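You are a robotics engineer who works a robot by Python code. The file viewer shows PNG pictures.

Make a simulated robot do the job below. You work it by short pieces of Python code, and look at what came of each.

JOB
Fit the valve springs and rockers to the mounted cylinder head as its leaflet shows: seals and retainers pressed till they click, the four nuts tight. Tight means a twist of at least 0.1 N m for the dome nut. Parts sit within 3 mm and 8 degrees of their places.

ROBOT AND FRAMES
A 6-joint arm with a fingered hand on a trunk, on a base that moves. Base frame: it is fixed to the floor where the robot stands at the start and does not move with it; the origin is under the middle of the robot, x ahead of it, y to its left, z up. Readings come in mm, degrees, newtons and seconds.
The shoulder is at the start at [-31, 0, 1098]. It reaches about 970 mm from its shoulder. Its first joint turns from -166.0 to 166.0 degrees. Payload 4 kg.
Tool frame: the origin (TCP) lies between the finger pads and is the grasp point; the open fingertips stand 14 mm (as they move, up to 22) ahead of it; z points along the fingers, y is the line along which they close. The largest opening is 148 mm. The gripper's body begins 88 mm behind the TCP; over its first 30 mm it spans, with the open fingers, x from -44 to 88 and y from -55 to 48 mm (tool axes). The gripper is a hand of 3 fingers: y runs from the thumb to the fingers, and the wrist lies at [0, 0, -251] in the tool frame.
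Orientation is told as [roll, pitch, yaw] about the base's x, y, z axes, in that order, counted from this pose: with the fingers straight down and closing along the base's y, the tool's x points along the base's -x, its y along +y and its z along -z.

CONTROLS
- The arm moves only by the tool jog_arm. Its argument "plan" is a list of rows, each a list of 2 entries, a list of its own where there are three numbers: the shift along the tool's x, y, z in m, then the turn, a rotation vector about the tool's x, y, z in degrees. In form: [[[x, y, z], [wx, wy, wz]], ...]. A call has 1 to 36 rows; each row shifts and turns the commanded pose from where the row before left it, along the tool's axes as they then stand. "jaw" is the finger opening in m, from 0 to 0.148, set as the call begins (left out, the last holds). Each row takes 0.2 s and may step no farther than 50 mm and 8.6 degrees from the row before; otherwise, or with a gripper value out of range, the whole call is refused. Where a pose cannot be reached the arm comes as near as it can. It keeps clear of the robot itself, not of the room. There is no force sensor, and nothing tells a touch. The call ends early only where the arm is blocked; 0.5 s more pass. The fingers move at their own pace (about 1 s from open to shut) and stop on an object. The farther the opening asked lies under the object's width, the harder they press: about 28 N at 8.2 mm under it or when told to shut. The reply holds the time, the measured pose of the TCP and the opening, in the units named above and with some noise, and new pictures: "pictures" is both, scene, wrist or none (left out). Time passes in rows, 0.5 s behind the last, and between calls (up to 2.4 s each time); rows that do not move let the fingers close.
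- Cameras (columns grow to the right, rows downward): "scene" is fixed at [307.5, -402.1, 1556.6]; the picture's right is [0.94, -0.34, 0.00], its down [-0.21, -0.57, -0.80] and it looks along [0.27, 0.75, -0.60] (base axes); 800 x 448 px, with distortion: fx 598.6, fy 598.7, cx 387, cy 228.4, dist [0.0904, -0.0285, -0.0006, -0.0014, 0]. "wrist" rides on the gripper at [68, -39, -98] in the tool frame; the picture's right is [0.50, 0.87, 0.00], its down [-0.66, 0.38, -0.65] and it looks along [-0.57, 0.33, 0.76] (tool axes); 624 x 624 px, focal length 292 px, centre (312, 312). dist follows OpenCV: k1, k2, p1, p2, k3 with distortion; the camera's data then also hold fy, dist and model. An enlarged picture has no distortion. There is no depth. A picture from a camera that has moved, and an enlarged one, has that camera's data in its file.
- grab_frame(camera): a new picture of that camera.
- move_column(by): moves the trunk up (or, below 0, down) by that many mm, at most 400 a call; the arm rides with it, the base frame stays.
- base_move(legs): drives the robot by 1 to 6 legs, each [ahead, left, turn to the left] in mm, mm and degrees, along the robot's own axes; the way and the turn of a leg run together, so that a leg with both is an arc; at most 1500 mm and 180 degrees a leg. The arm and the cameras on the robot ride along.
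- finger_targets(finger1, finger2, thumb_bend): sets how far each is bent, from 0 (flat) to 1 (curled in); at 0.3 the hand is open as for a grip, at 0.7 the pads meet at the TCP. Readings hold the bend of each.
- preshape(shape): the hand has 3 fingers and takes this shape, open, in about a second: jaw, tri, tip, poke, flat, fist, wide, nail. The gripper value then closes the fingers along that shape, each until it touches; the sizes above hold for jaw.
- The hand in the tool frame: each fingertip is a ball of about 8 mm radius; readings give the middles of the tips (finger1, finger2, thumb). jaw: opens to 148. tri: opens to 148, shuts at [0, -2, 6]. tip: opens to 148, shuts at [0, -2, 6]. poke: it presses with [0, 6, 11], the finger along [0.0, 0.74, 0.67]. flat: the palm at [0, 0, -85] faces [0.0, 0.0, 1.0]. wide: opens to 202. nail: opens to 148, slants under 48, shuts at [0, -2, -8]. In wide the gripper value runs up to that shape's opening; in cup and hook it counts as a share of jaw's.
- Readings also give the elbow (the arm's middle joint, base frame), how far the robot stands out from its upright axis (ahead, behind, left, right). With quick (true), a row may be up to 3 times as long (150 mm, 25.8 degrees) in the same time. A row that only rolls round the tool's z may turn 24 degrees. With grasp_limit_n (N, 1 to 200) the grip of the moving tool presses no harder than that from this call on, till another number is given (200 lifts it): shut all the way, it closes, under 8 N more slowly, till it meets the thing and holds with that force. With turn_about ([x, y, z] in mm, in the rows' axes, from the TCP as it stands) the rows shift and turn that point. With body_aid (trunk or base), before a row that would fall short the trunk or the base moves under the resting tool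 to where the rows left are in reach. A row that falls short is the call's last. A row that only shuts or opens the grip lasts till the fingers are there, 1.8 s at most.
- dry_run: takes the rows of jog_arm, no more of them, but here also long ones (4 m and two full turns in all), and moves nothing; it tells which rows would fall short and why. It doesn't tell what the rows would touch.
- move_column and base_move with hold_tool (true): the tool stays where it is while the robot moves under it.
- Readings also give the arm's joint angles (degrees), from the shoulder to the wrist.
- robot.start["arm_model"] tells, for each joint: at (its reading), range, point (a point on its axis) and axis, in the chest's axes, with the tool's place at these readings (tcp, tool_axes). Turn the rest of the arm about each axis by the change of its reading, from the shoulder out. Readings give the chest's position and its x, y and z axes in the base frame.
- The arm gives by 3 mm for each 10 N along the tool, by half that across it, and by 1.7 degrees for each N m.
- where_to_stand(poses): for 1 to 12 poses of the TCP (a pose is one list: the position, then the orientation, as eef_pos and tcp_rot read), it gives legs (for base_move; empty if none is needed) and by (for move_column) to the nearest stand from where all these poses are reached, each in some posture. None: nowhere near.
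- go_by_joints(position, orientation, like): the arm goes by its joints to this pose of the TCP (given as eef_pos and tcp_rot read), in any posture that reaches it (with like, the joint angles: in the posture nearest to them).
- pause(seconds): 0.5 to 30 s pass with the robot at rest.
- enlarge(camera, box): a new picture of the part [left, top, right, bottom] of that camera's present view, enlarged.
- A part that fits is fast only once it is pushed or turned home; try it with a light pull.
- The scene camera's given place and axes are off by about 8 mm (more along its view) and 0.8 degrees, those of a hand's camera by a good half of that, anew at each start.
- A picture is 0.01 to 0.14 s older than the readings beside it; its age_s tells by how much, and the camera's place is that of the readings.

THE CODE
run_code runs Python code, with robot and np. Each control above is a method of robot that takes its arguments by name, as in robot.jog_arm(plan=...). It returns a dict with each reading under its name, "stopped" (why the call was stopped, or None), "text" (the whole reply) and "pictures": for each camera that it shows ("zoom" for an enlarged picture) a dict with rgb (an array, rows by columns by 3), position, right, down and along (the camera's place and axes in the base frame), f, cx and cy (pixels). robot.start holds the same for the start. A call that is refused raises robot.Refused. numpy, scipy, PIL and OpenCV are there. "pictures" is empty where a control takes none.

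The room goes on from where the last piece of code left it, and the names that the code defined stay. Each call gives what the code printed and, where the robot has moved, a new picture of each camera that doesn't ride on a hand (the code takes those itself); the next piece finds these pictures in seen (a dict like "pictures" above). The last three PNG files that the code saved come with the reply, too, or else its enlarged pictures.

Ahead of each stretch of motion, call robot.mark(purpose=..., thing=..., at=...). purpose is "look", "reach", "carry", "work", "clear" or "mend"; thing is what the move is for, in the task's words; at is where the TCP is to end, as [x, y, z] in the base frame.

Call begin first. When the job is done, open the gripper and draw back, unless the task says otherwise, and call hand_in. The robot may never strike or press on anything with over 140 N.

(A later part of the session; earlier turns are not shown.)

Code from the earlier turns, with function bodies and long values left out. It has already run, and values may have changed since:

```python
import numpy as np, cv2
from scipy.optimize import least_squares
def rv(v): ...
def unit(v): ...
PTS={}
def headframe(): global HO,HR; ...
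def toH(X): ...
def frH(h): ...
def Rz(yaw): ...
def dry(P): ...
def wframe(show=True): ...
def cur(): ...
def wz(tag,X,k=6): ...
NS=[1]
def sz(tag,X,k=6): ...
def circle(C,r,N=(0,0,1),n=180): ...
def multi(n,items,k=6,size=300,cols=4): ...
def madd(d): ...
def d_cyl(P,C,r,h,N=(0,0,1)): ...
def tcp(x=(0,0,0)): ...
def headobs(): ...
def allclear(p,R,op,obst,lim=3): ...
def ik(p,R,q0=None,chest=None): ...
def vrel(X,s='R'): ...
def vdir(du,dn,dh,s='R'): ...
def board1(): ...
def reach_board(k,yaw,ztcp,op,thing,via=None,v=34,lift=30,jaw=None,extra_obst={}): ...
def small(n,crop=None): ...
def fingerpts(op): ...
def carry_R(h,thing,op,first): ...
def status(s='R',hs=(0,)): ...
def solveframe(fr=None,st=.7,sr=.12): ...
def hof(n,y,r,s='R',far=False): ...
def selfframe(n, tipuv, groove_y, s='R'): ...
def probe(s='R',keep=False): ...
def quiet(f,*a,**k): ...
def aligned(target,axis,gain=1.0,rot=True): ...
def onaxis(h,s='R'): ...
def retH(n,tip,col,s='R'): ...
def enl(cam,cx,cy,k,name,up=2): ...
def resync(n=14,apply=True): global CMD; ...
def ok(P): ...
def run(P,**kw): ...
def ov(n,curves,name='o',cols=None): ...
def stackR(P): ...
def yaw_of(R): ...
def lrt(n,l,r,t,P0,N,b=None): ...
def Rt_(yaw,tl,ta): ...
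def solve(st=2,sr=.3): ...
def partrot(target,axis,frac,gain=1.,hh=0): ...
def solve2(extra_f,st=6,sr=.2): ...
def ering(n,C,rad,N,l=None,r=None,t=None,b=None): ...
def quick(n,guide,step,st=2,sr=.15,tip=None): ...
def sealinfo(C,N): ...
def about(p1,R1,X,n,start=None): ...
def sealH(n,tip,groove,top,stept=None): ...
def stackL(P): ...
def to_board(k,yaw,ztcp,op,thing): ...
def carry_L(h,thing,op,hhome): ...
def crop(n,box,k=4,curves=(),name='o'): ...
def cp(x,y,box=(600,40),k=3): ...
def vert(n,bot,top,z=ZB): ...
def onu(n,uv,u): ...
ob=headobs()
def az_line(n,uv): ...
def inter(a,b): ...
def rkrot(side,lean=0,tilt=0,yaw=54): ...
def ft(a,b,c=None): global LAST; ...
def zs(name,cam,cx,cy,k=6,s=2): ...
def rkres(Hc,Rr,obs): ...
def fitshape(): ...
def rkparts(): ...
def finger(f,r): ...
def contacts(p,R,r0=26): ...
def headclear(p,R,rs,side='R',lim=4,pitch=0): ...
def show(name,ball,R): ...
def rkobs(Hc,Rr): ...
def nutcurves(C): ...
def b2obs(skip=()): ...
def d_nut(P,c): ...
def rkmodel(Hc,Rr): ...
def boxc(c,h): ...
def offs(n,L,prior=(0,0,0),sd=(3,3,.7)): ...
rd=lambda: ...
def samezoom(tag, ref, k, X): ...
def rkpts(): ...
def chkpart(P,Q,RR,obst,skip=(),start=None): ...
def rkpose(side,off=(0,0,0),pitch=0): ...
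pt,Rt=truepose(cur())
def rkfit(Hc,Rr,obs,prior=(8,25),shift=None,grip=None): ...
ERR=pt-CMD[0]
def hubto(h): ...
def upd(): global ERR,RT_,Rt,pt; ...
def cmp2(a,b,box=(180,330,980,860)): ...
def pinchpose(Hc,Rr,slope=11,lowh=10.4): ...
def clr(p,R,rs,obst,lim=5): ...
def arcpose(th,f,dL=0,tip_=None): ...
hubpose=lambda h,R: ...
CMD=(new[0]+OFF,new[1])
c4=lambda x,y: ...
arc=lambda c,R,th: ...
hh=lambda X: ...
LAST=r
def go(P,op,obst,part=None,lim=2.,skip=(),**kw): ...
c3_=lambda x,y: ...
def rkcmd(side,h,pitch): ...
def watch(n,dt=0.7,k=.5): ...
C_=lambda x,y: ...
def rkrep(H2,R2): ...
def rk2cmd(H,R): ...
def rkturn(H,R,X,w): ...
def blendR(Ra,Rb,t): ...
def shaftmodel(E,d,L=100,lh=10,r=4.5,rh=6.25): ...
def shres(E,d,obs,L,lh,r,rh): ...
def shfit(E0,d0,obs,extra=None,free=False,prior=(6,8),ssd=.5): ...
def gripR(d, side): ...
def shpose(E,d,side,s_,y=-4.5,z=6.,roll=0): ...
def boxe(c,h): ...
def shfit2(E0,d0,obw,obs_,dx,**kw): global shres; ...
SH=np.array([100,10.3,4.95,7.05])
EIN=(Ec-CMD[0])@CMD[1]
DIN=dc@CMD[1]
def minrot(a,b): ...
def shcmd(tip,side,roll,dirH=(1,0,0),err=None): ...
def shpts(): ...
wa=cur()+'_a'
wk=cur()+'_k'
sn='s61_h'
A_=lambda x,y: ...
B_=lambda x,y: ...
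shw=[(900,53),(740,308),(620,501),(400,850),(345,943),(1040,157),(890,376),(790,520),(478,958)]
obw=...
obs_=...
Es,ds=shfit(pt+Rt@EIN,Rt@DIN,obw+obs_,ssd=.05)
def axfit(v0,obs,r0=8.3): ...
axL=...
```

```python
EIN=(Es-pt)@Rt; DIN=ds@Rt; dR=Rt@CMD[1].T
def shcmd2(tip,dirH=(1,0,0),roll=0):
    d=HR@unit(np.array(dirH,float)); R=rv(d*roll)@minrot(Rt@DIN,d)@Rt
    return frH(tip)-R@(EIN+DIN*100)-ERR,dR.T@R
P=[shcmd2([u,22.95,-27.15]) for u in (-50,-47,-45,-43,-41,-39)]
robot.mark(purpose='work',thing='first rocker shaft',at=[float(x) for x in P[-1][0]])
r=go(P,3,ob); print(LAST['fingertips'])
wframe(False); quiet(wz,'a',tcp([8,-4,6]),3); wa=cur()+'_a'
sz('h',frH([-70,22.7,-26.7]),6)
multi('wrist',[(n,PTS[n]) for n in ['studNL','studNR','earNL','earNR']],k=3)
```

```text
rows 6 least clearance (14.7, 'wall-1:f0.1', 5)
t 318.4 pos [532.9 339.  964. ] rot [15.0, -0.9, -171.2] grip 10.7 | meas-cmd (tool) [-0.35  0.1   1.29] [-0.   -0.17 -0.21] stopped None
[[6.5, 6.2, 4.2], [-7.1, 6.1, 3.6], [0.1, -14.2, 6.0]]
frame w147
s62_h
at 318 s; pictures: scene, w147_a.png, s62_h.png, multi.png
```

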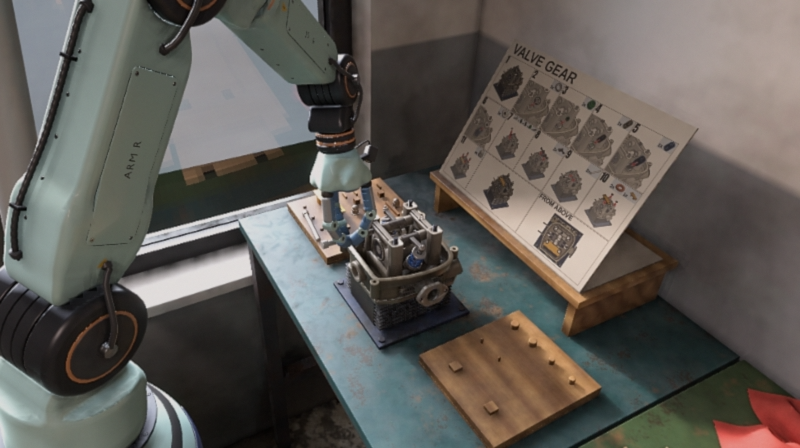

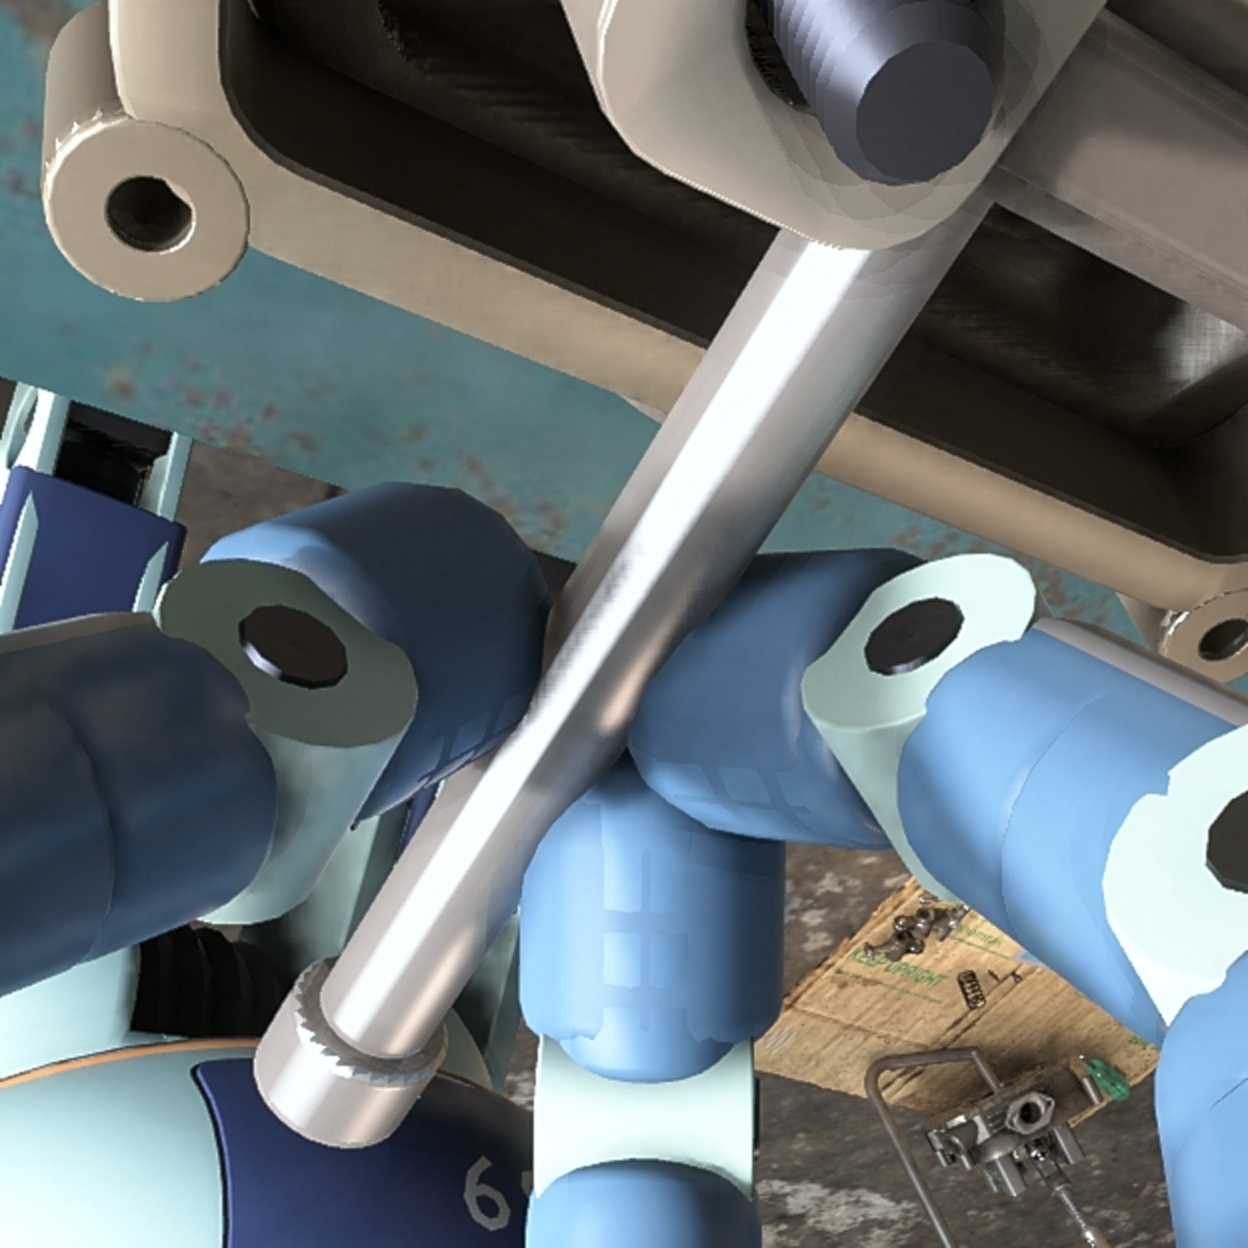

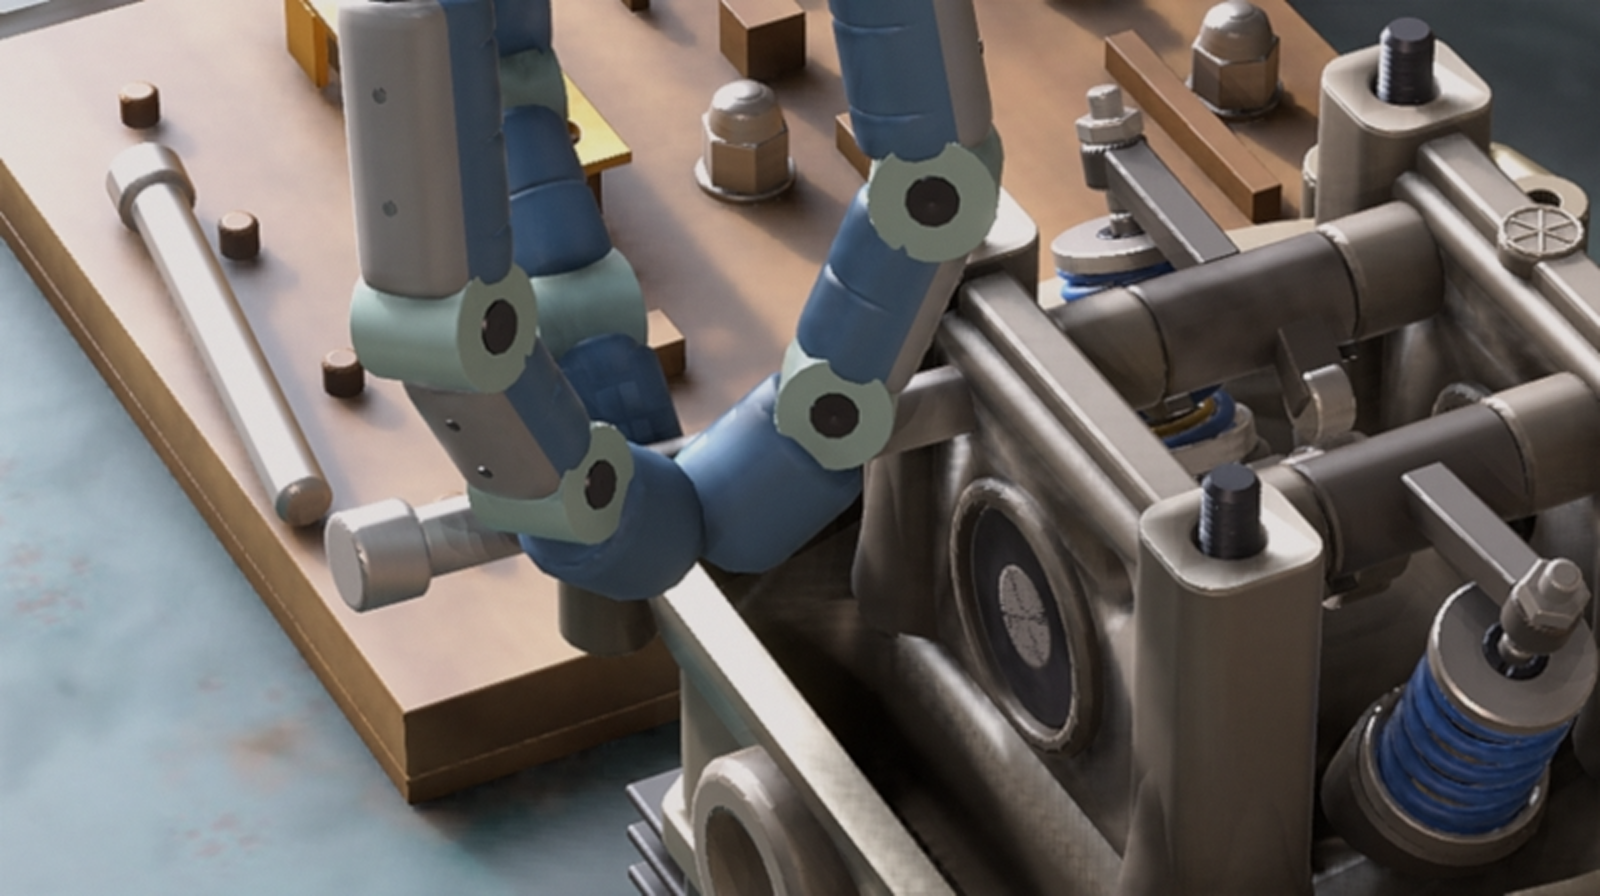

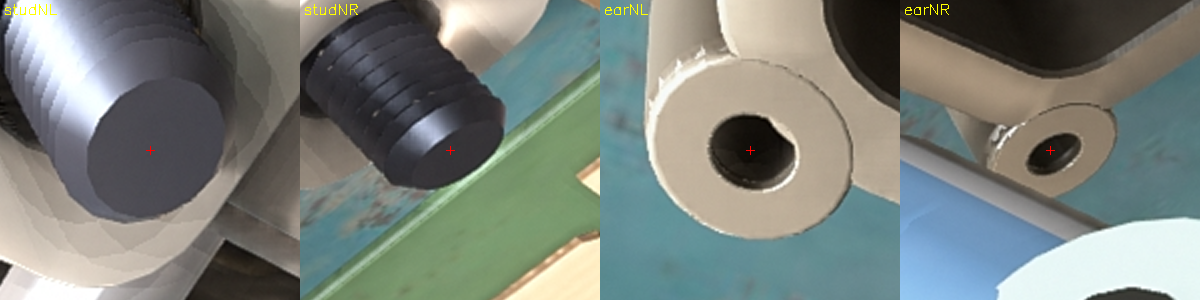

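```python
madd({'studNL':(155,147),'studNR':(461,153),'earNL':(753,152),'earNR':(1054,153)}); upd()
sn='s62_h'
obw=[(wa,'sil',q) for q in [(775,238),(700,360),(600,530),(400,855),(345,947),(980,228),(860,402),(770,535),(478,964)]]+[(wa,'silh',(272,1020)),(wa,'silh',(418,1100)),(wa,'circ',(345,1148),'end')]
obs_=[(sn,'pt',(344,567),0),(sn,'sil',(445,499)),(sn,'sil',(480,561)),(sn,'sil',(930,371)),(sn,'sil',(940,440))]
Es,ds=shfit(pt+Rt@EIN,Rt@DIN,obw+obs_,ssd=.05)
print('in hand',((Es-pt)@Rt).round(2),(ds@Rt).round(3),'was',EIN.round(2),DIN.round(3),'grip point',toH(Es+ds*47).round(2))
rs=[9,9.3,14.2]
for du in (14,16,18,20): print(du,clr(pt+HR@[du,0,-1],Rt,rs,ob,5),'|',clr(pt+HR@[du,0,-1],Rt,[17,17,17],ob,5))
```

```text
w147 [ 0.15 -0.04 -0.03 -0.31 -0.38 -0.36] res px [-1. -1.  0.  0. -1. -1.  2.  1.]
true-cmd (head frame) [-0.3  -0.08 -0.58] hub [-91.44 -13.73 -40.91]
res [ 0.7  1.1 -0.4  0.6  0.2  1.1  0.2  0.2 -0.4  0.   0.7  0.5 -1.1 -3.  -0.2 -3.8 -1.2 -0.3] sd [0.13 0.09 0.1  0.09 0.08] shift [ 0. -0. -0.] dims [100.    10.3    4.95   7.05]
head [-137.97   23.49  -23.23] tip [-38.05  22.82 -27.23] dir [ 1.   -0.01 -0.04]
in hand [-46.19  -4.12   4.15] [1.   0.   0.03] was [-46.81  -4.17   5.9 ] [ 1.    0.   -0.01] grip point [-91.01  23.17 -25.11]
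14 ['wall-1 f0.1 2.4'] | ['wall-1 f0.0 -1.6']
16 ['wall-1 f0.0 0.8'] | ['wall-1 f0.0 -3.0']
18 ['wall-1 f0.0 -1.1'] | ['wall-1 f0.0 -4.4']
20 ['wall-1 f0.0 -2.8'] | ['wall-1 f0.0 -5.7']
at 318 s; pictures: none, as the robot has not moved
```

```python
EIN=(Es-pt)@Rt; DIN=ds@Rt; dR=Rt@CMD[1].T
AXL=(22.85,-27.2)
for roll in (0,-10,-20):
    for u in (-26,-24,-22,-20):
        p,R=shcmd2([u,*AXL],roll=roll); p=p+ERR; R=dR@R
        print(roll,u,clr(p,R,rs,ob,4),'|',clr(p,R,[15,15,15],ob,4),clr(p,R,[18,18,18],ob,4))
```

```text
0 -26 [] | ['wall-1 f0.0 1.4'] ['wall-1 f0.0 -0.1']
0 -24 ['wall-1 f0.1 2.9'] | ['wall-1 f0.0 -0.3'] ['wall-1 f0.0 -1.5']
0 -22 ['wall-1 f0.0 1.3'] | ['wall-1 f0.0 -1.8'] ['wall-1 f0.0 -3.0']
0 -20 ['wall-1 f0.0 -0.6'] | ['wall-1 f0.0 -3.2'] ['wall-1 f0.0 -4.4']
-10 -26 [] | ['wall-1 f0.0 2.8'] ['wall-1 f0.0 1.7']
-10 -24 ['wall-1 f0.0 3.9'] | ['wall-1 f0.0 1.3'] ['wall-1 f0.0 0.3']
-10 -22 ['wall-1 f0.0 2.1'] | ['wall-1 f0.0 -0.2'] ['wall-1 f0.0 -1.3']
-10 -20 ['wall-1 f0.0 0.4'] | ['wall-1 f0.0 -1.6'] ['wall-1 f0.0 -2.7']
-20 -26 [] | ['wall-1 f0.0 4.0'] ['wall-1 f0.0 3.0']
-20 -24 [] | ['wall-1 f0.0 2.5'] ['wall-1 f0.0 1.5']
-20 -22 ['wall-1 f0.0 2.9'] | ['wall-1 f0.0 1.1'] ['wall-1 f0.0 0.0']
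-20 -20 ['wall-1 f0.0 1.3'] | ['wall-1 f0.0 -0.4'] ['wall-1 f0.0 -1.4']
at 318 s; pictures: none, as the robot has not moved
```

```python
def pushpose(u,v,z,lean,f=0,dz=2.):
    """shut hand; the back of finger f meets the head's end, whose centre is at (u,v,z)"""
    psi=8.43-[150,30,-90][f]
    R=rv(HR[:,1]*-lean)@Rz(psi)
    az=np.radians([30,150,270][f]); ball=np.array([8*np.cos(az),8*np.sin(az),6])
    a=np.radians(54-lean); back=8/np.cos(a)+(7-dz)*np.tan(a)
    return frH([u-back,v,z+dz])-R@ball,R
for lean in (25,30,35,45):
    a_=pushpose(-132,22.85,-29,lean); b_=pushpose(-53,22.85,-27.2,lean)
    d=quiet(dry,[a_,b_]); print(lean,(a_[1][:,2]@HR).round(2),toH(a_[0]).round(1),d['text'][:300].replace('\n',' | '),allclear(*b_,0,ob,8))
```

```text
25 [ 0.42  0.   -0.91] [-153.7   22.8  -24.9] every row is in reach | fingertips at the last pose, as now bent (base frame): [[558.0, 342.0, 959.0], [549.0, 335.0, 956.0], [543.0, 354.0, 951.0]] ['towerNL:f0.0 5.3', 'wall-1:f0.0 4.2']
30 [ 0.5  -0.   -0.87] [-152.9   22.8  -25.8] would fall short: row 1 (row 1: joint 3, 6 at its end (1 is at the shoulder); short by 3.0 mm and 2.0 degrees; another posture of the arm reaches the last pose; with body_aid the robot looks for a place from which the rows are in reach) | fingertips at the last pose, as now bent (base frame): [[558.0, ['towerNL:f0.0 6.0', 'wall-1:f0.0 5.2']
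35 [ 0.57  0.   -0.82] [-152.2   22.8  -26.7] would fall short: row 1, 2 (row 1: joint 6 at its end (1 is at the shoulder); short by 13.0 mm and 9.0 degrees; another posture of the arm reaches the last pose; with body_aid the robot looks for a place from which the rows are in reach) | fingertips at the last pose, as now bent (base frame): [[559.0 ['towerNL:f0.0 6.7', 'wall-1:f0.0 6.2']
45 [ 0.71  0.   -0.71] [-150.8   22.8  -28.4] would fall short: row 1, 2 (row 1: joint 6 at its end (1 is at the shoulder); short by 25.0 mm and 21.0 degrees; another posture of the arm reaches the last pose; with body_aid the robot looks for a place from which the rows are in reach) | fingertips at the last pose, as now bent (base frame): [[560. ['towerNL:f0.0 7.8', 'wall-1:f0.0 7.9']
at 318 s; pictures: scene
```

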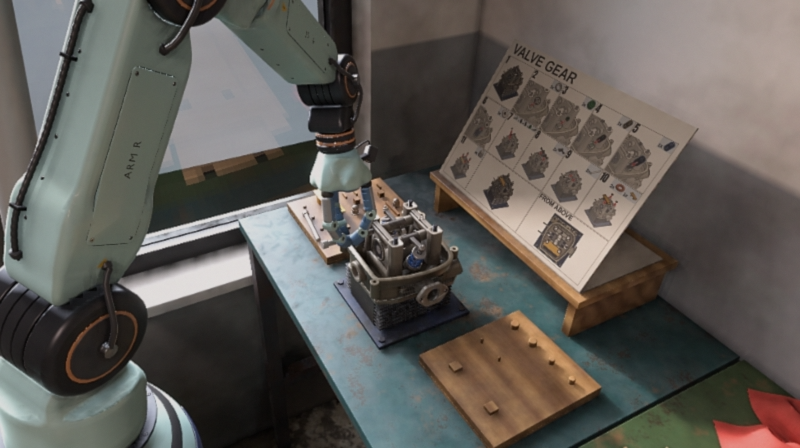

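```python
am=robot.start['arm_model']; print(am if len(str(am))<2500 else str(am)[:2500]); print(LAST['joint angles'])
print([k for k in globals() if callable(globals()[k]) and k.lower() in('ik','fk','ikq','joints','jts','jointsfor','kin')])
```

```text
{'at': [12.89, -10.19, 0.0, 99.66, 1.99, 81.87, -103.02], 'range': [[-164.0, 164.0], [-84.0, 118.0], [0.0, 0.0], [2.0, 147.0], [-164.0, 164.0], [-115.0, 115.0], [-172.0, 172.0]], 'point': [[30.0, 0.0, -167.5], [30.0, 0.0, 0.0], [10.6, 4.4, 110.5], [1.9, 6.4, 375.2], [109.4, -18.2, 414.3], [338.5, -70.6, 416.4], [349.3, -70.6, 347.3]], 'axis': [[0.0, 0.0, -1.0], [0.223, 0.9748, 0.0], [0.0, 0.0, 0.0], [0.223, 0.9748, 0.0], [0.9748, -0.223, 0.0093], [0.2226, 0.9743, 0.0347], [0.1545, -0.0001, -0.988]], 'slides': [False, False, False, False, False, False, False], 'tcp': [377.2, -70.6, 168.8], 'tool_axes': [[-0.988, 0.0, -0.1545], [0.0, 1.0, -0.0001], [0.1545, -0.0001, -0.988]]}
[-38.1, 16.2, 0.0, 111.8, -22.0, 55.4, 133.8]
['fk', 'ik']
at 318 s; pictures: none, as the robot has not moved
```

```python
def tryik(p,R):
    try: return ik(p,R)
    except Exception as e: return repr(e)
print(tryik(*CMD))
for lean in (20,25,30,35,45): print(lean,tryik(*pushpose(-128,22.85,-29,lean)),tryik(*pushpose(-53,22.85,-27.2,lean)))
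```

```text
(array([-38.2,  16.2,   0. , 111.6, -22.2,  55.6, 134. ]), 0.0)
20 (array([-41.6,  -1.1,   0. , 141.3, -47.5,  22.6, 134.9]), 0.0) (array([-34.9,   6.1,   0. , 129.7, -37.3,  22.8, 118.4]), 0.0)
25 (array([-43.7,  -1.4,   0. , 144.5, -66.9,  21.6, 155.5]), 0.0) (array([-36.2,   5.3,   0. , 133.3, -56.2,  19.6, 138. ]), 0.0)
30 (array([-45.8,  -1.1,   0. , 147.6, -86.4,  23.5, 176.5]), 0.0) (array([-37.6,   5.1,   0. , 136.7, -79.7,  19.2, 162.2]), 0.0)
35 (array([ -48. ,   -0.2,    0. ,  150.6, -102. ,   27.9,  193.9]), 0.0) (array([ -39. ,    5.5,    0. ,  139.9, -101.2,   22.2,  184.7]), 0.0)
45 (array([ -52.4,    4.4,    0. ,  155.7, -120.2,   41.6,  217. ]), 0.0) (array([ -41.8,    8.2,    0. ,  145.6, -126.3,   34.7,  212.3]), 0.0)
at 318 s; pictures: none, as the robot has not moved
```

```python
def pushpose(u,v,z,lean,roll,dpsi,f=0,dz=1.5,base=188.43):
    R=rv(HR[:,0]*roll)@rv(HR[:,1]*-lean)@Rz(base+dpsi)
    Q,RR=finger(f,8); ball=Q[0]; link=unit(((Q[11]-Q[0])@R.T@HR)*[0,1,1])
    p=frH(np.array([u-12,v,z])+link*dz)-R@ball; E=frH([u,v,z])
    for i in range(6):
        d=(d_cyl(p+Q@R.T,E,6.7,10,HR[:,0])-RR).min(); p=p+HR[:,0]*d
    return p,R
for lean,roll,dpsi in [(25,0,30),(25,-15,15),(28,-15,15),(30,-20,15),(30,-20,30),(33,-25,15),(35,-30,15),(35,-30,0)]:
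    a_=pushpose(-128,22.85,-29,lean,roll,dpsi); b_=pushpose(-53.5,22.85,-27.2,lean,roll,dpsi)
    Q,RR=finger(0,8); lk=unit((Q[11]-Q[0])@a_[1].T@HR)
    print((lean,roll,dpsi),'link',lk.round(2),ik(*a_)[0][3:],ik(*b_)[0][3:],allclear(*b_,0,ob,8), [round(float((d_cyl(b_[0]+finger(f,8)[0]@b_[1].T,frH([-53.5,22.85,-27.2]),7,10,HR[:,0])-finger(f,8)[1]).min()),1) for f in (1,2)])
```

```text
(25, 0, 30) link [0.48 0.   0.88] [144.6 -67.2  21.6 155.9] [133.5 -56.6  19.6 138.4] ['towerNL:f0.0 5.9', 'wall-1:f0.0 4.9'] [15.4, 15.4]
(25, -15, 15) link [0.46 0.02 0.89] [138.6 -62.7  39.7 168.6] [128.1 -60.5  37.7 157.6] ['towerNL:f0.0 5.8', 'wall-1:f0.0 5.2'] [16.3, 13.2]
(28, -15, 15) link [0.41 0.03 0.91] [140.4 -68.9  39.9 175.3] [130.2 -67.3  37.1 164.6] ['towerNL:f0.0 6.2', 'wall-1:f0.0 5.8'] [15.4, 12.5]
(30, -20, 15) link [0.38 0.11 0.92] [139.6 -70.7  45.4 177.6] [129.8 -70.9  42.4 167.9] ['towerNL:f0.0 5.5', 'wall-1:f0.0 6.1'] [14.8, 11.9]
(30, -20, 30) link [0.4  0.31 0.86] [139.9 -70.7  45.3 162.6] [130.  -71.   42.4 152.9] ['towerNL:f0.0 2.9', 'studNL:f0.1 6.4', 'wall-1:f0.0 5.3'] [13.9, 13.9]
(33, -25, 15) link [0.33 0.2  0.92] [139.4 -73.5  50.8 181. ] [130.  -75.4  47.7 172.1] ['towerNL:f0.0 5.0', 'wall-1:f0.0 6.5'] [13.9, 11.2]
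(35, -30, 15) link [0.3  0.28 0.91] [138.6 -74.4  55.7 181.9] [129.6 -77.5  52.7 173.5] ['towerNL:f0.0 4.5', 'wall-1:f0.0 6.8'] [13.4, 10.7]
(35, -30, 0) link [0.23 0.09 0.97] [138.3 -74.4  55.7 196.8] [129.2 -77.4  52.7 188.4] ['towerNL:f0.0 7.0', 'wall-1:f0.0 7.8'] [13.2, 8.2]
at 318 s; pictures: none, as the robot has not moved
```

```python
P=[shcmd2([u,*AXL],roll=ro) for u,ro in ((-37,0),(-34,-4),(-30.5,-8),(-27,-12),(-24.5,-15))]
P[0]=((P[0][0]+CMD[0])/2+HR[:,0]*.5,blendR(CMD[1],P[0][1],.6))
robot.mark(purpose='work',thing='first rocker shaft',at=[float(x) for x in P[-1][0]])
r=go(P,3,ob,lim=1.5); print(LAST['fingertips'])
wframe(False); quiet(wz,'a',tcp([8,-4,6]),3); wa=cur()+'_a'
sz('h',frH([-70,22.7,-26.7]),6); sn='s%d_h'%NS[0]
ov(sn,shaftmodel(frH([-124.5,*AXL]),HR[:,0],*SH),'p1')
```

```text
rows 5 least clearance (4.5, 'wall-1:f0.0', 4)
t 319.8 pos [544.8 343.8 961.6] rot [30.2, 1.5, -170.5] grip 10.7 | meas-cmd (tool) [-1.18 -1.97  1.04] [-0.18  0.1  -0.  ] stopped None
[[6.5, 6.2, 4.2], [-7.1, 6.1, 3.6], [0.1, -14.2, 6.0]]
frame w148
s63_h
at 320 s; pictures: scene, w148_a.png, s63_h.png, p1.png
```

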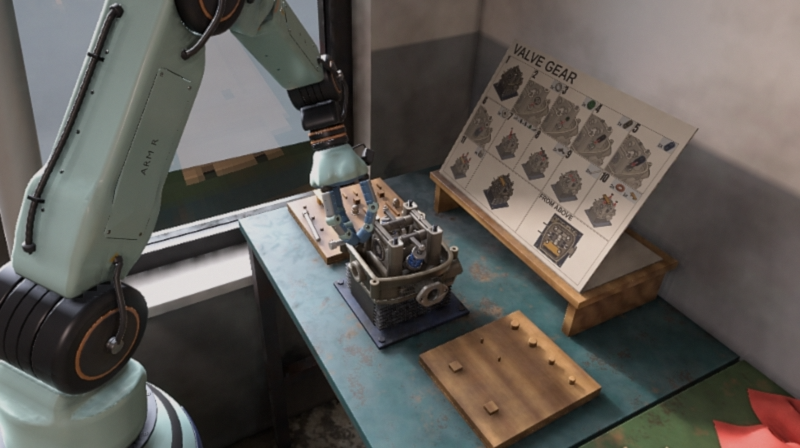

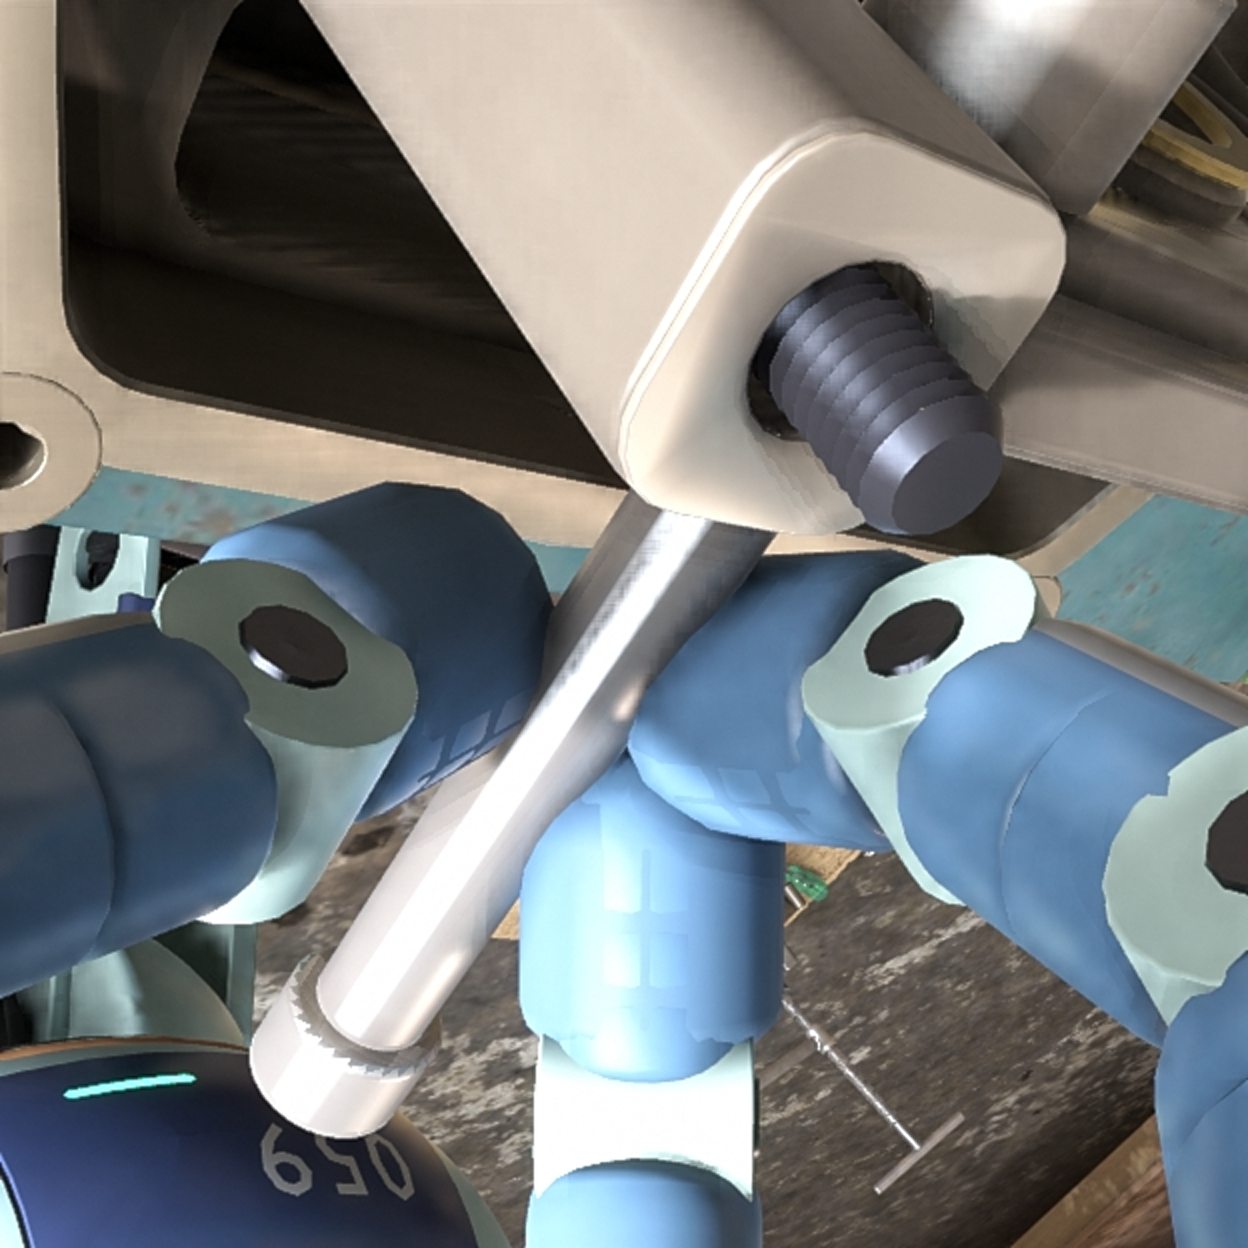

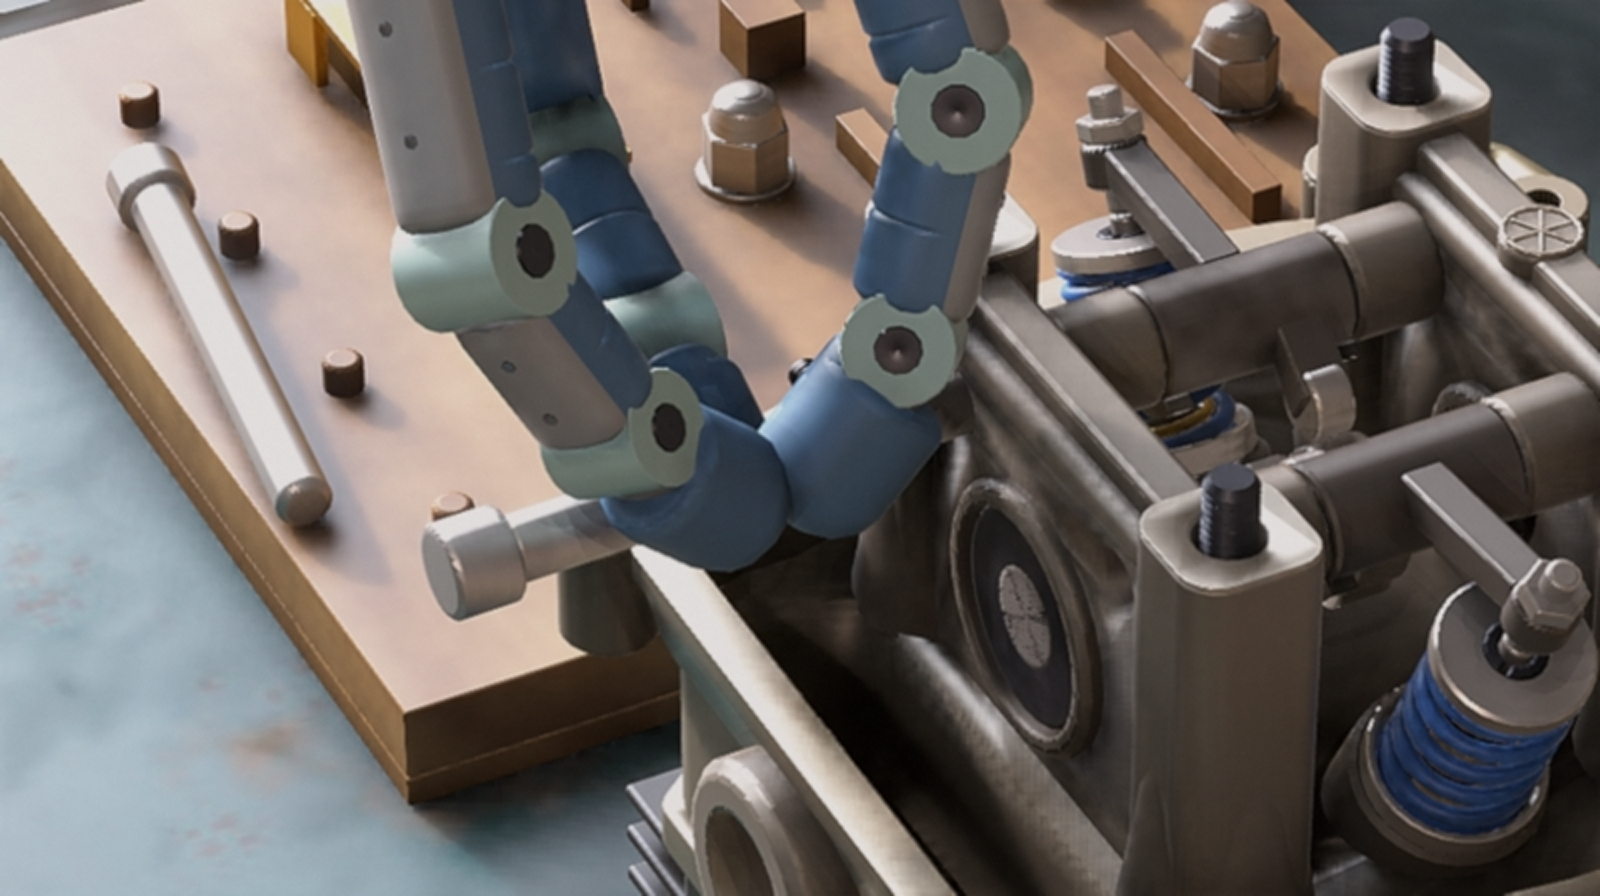

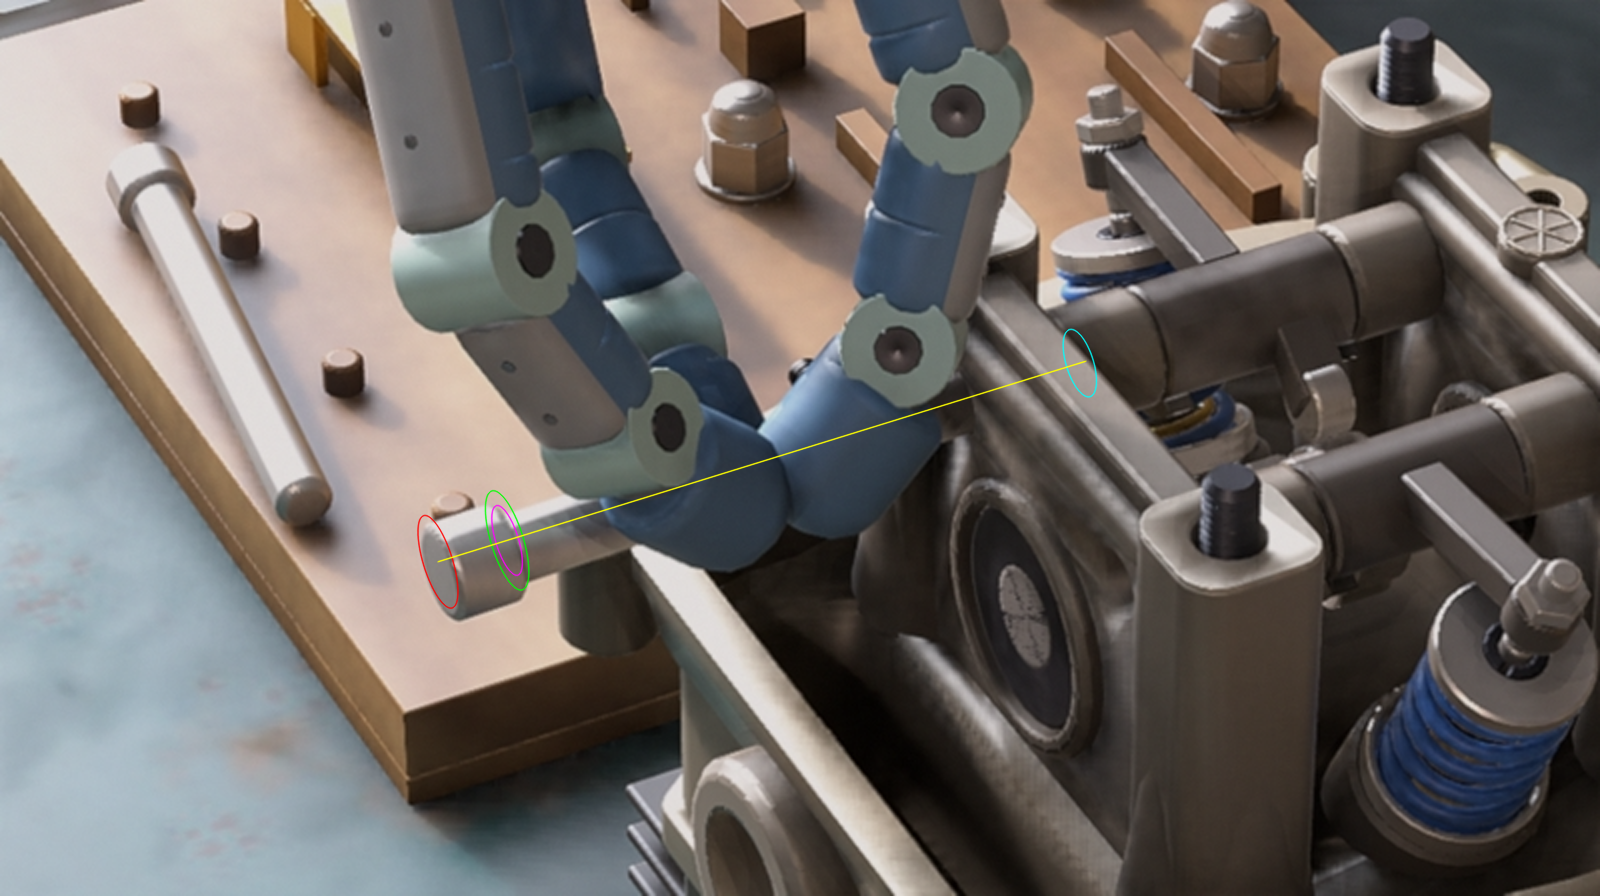

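```python
robot.mark(purpose='clear',thing='first rocker shaft',at=[float(x) for x in CMD[0]])
r=run([(CMD[0]-HR[:,0]*.6-CMD[1][:,1]*.3,CMD[1])],jaw=0.021,grasp_limit_n=6); print(LAST['fingertips'])
wframe(False); quiet(wz,'a',tcp([8,-4,6]),3); wa=cur()+'_a'
sz('h',frH([-70,22.7,-26.7]),6); sn='s%d_h'%NS[0]
ov(sn,shaftmodel(frH([-124.5,*AXL]),HR[:,0],*SH),'p1')
multi('wrist',[(n,PTS[n]) for n in ['studNL','studNR','earNL']],k=3)
```

```text
t 321.1 pos [544.3 340.9 960.6] rot [30.2, 1.6, -170.5] grip 20.5 | meas-cmd (tool) [-1.58  0.25  3.3 ] [-0.18  0.19  0.05] stopped None
[[14.3, 9.1, 5.7], [-15.5, 8.3, 4.5], [-0.3, -17.9, 6.0]]
frame w149
s64_h
at 321 s; pictures: scene, s64_h.png, p1.png, multi.png
```

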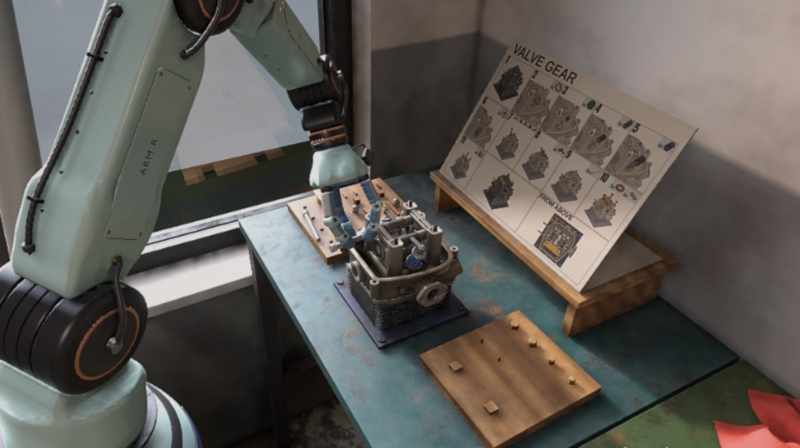

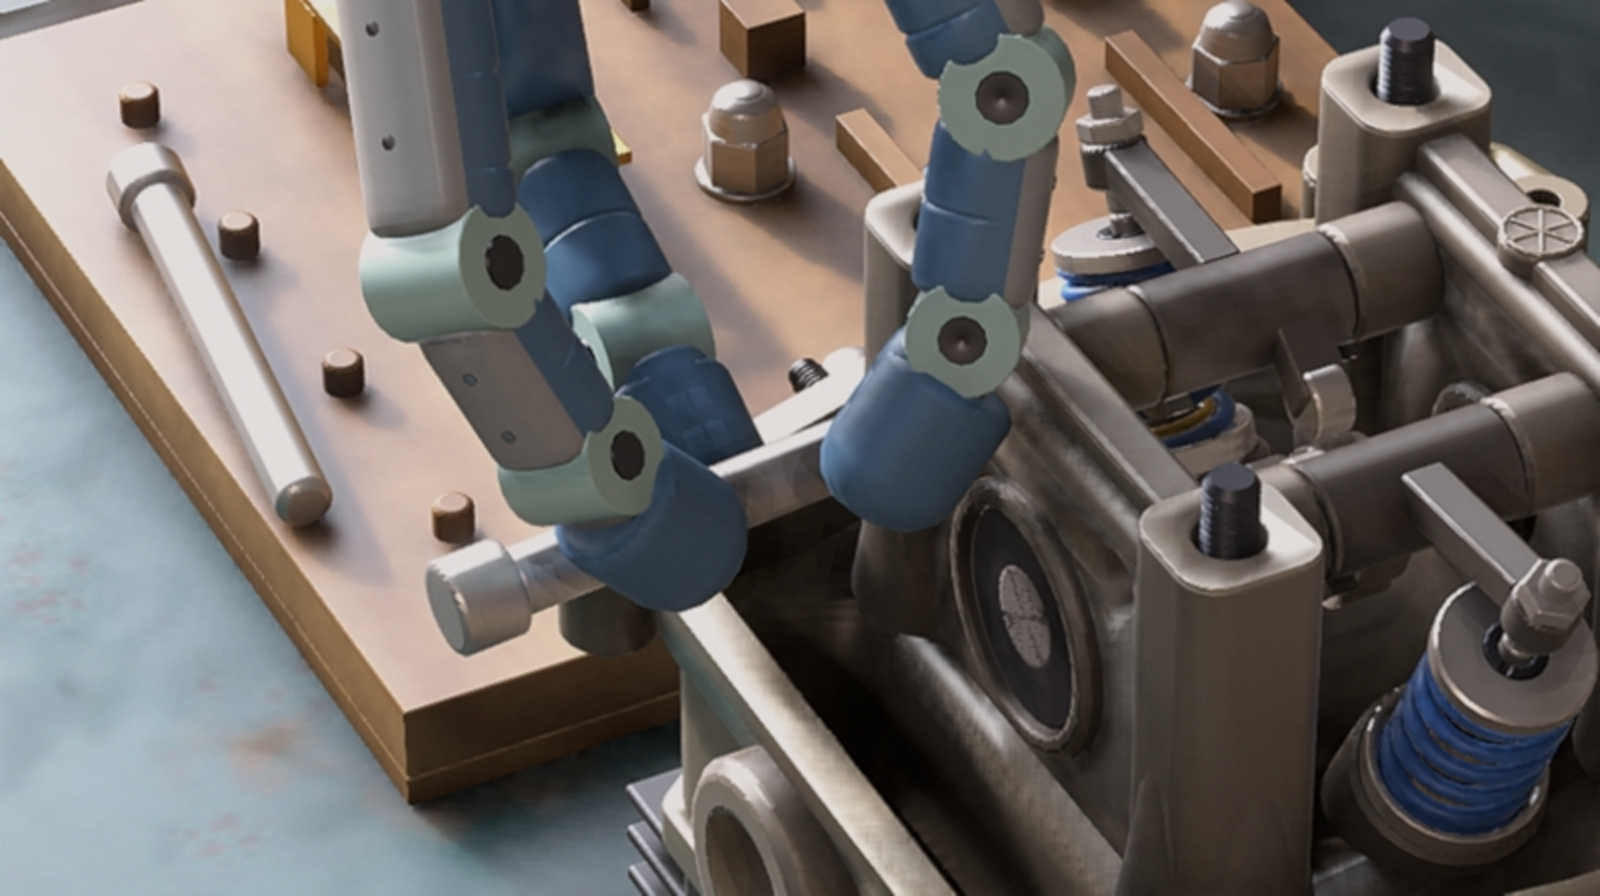

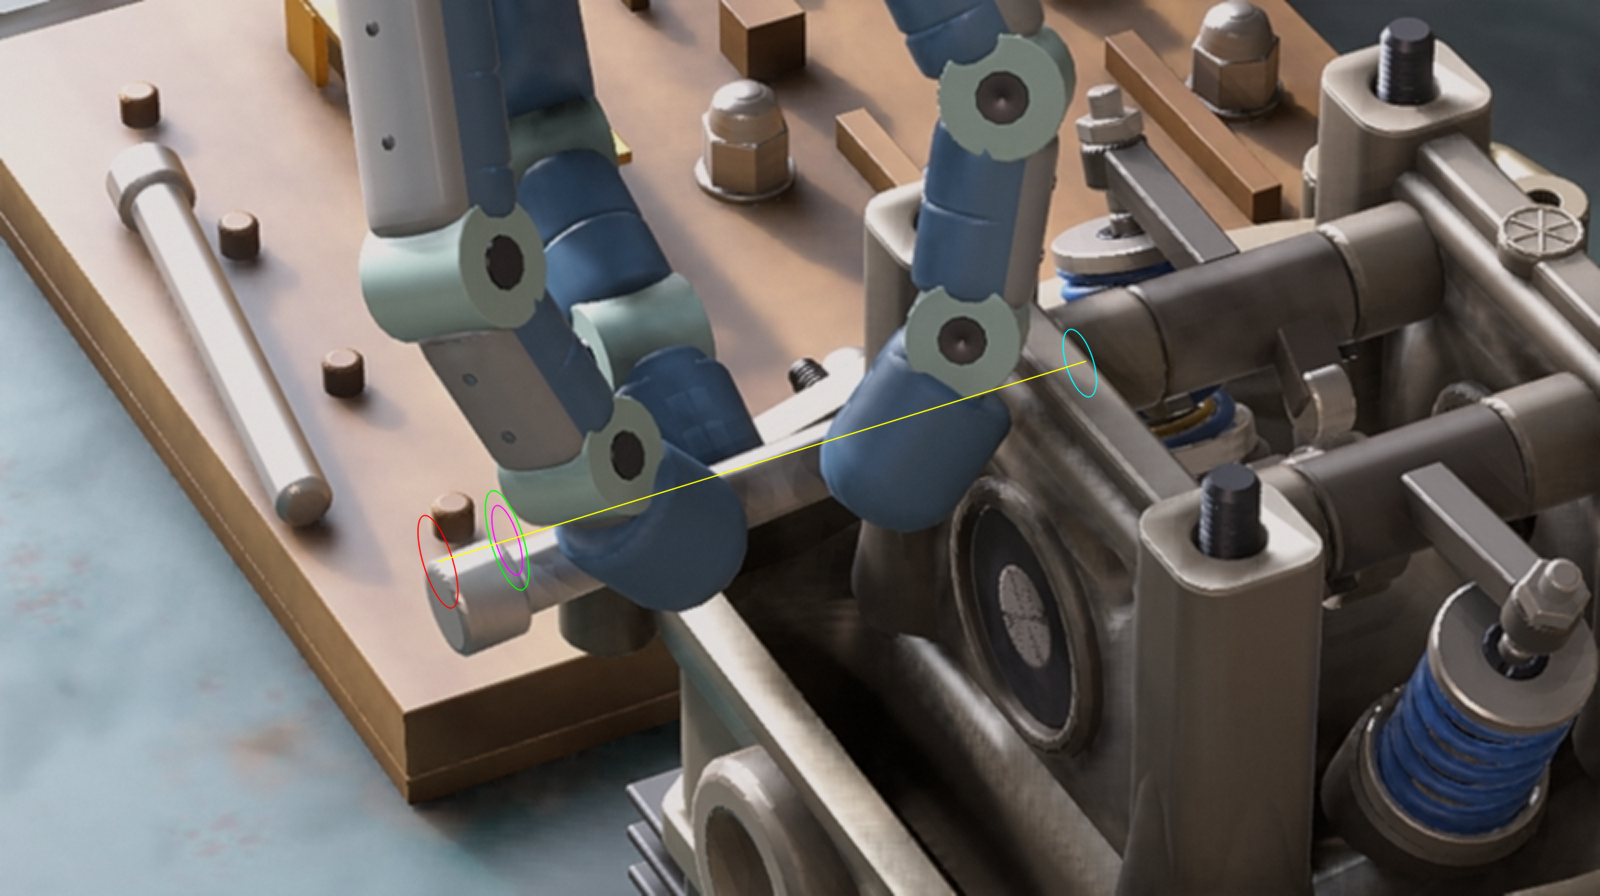

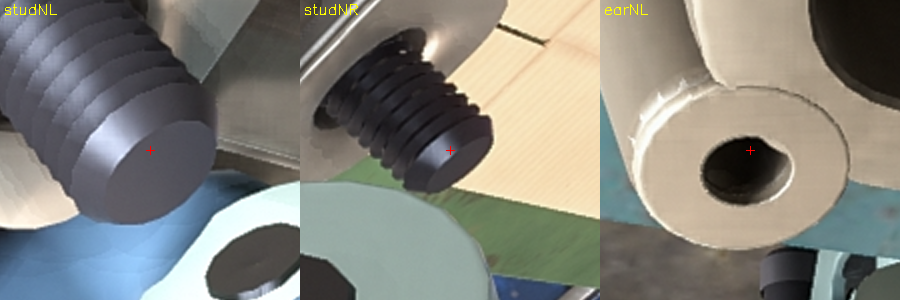

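```python
madd({'studNL':(161,171),'studNR':(464,162),'earNL':(747,171)}); upd()
ov(wa,shaftmodel(frH([-124.5,*AXL]),HR[:,0],*SH),'p2')
```

```text
w149 [-0.01 -0.36 -0.13 -0.11 -0.63 -1.6 ] res px [-0.  0. -0.  0.  0. -1.]
true-cmd (head frame) [ 0.06 -0.54 -1.93] hub [-77.3  -17.14 -34.27]
at 321 s; pictures: p2.png
```

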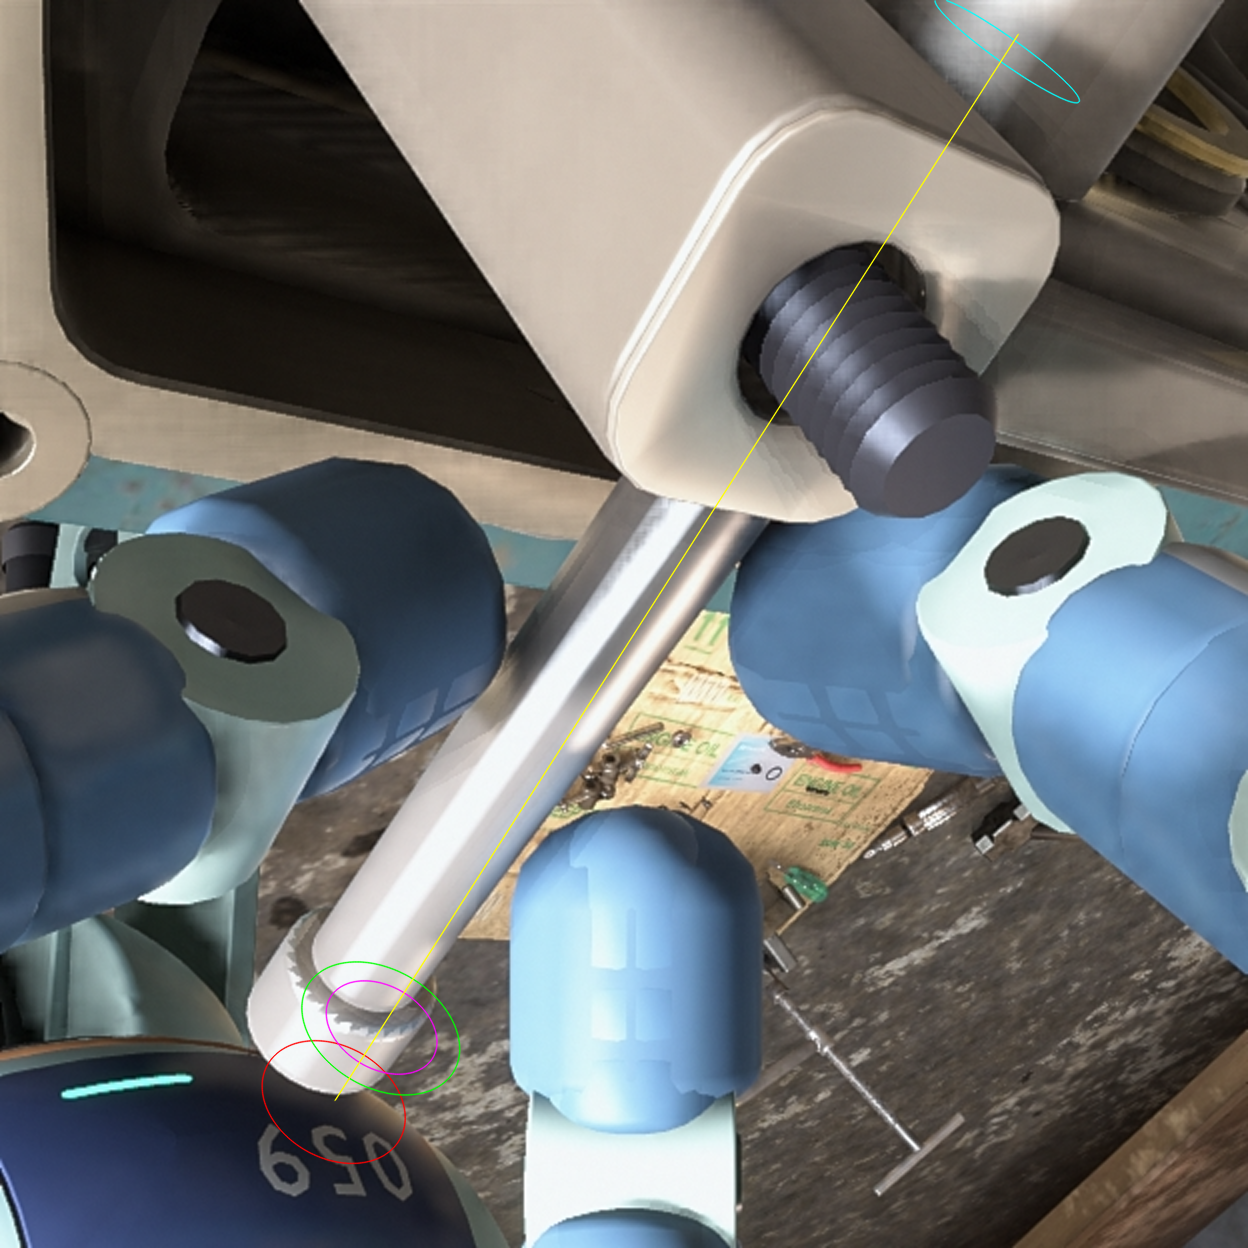

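```python
obw=[(wa,'sil',q) for q in [(610,492),(540,600),(400,815),(325,925),(720,585),(620,720),(480,910),(440,968)]]+[(wa,'silh',(265,968)),(wa,'silh',(405,1055)),(wa,'circ',(335,1094),'end')]
obs_=[(sn,'pt',(447,607),0),(sn,'sil',(530,538)),(sn,'sil',(560,603)),(sn,'sil',(760,447)),(sn,'sil',(790,511))]
Es,ds=shfit(frH([-124,22.8,-34]),unit(HR@[1,0,.08]),obw+obs_,ssd=.05)
print('at the wall',toH(Es+ds*80.3).round(2))
for t in LAST['fingertips']:
    X=pt+Rt@t-Es; print(round(np.linalg.norm(X-(X@ds)*ds)-12.95,1),((X-(X@ds)*ds)@HR).round(1))
```

```text
res [-0.1 -0.5 -0.9  0.2 -0.4 -0.5 -0.5  0.6  1.4  0.4  0.8 -0.   0.9 -1.3  0.5 -0.1 -0.7] sd [0.13 0.11 0.09 0.14 0.16] shift [ 0. -0. -0.] dims [100.    10.3    4.95   7.05]
head [-124.04   21.36  -34.42] tip [-24.34  23.17 -26.91] dir [1.   0.02 0.07]
at the wall [-43.98  22.82 -28.39]
0.7 [ -0.4 -11.    8.1]
1.0 [-0.6 -9.7 10. ]
0.3 [ 0.2 12.2 -5. ]
at 321 s; pictures: none, as the robot has not moved
```

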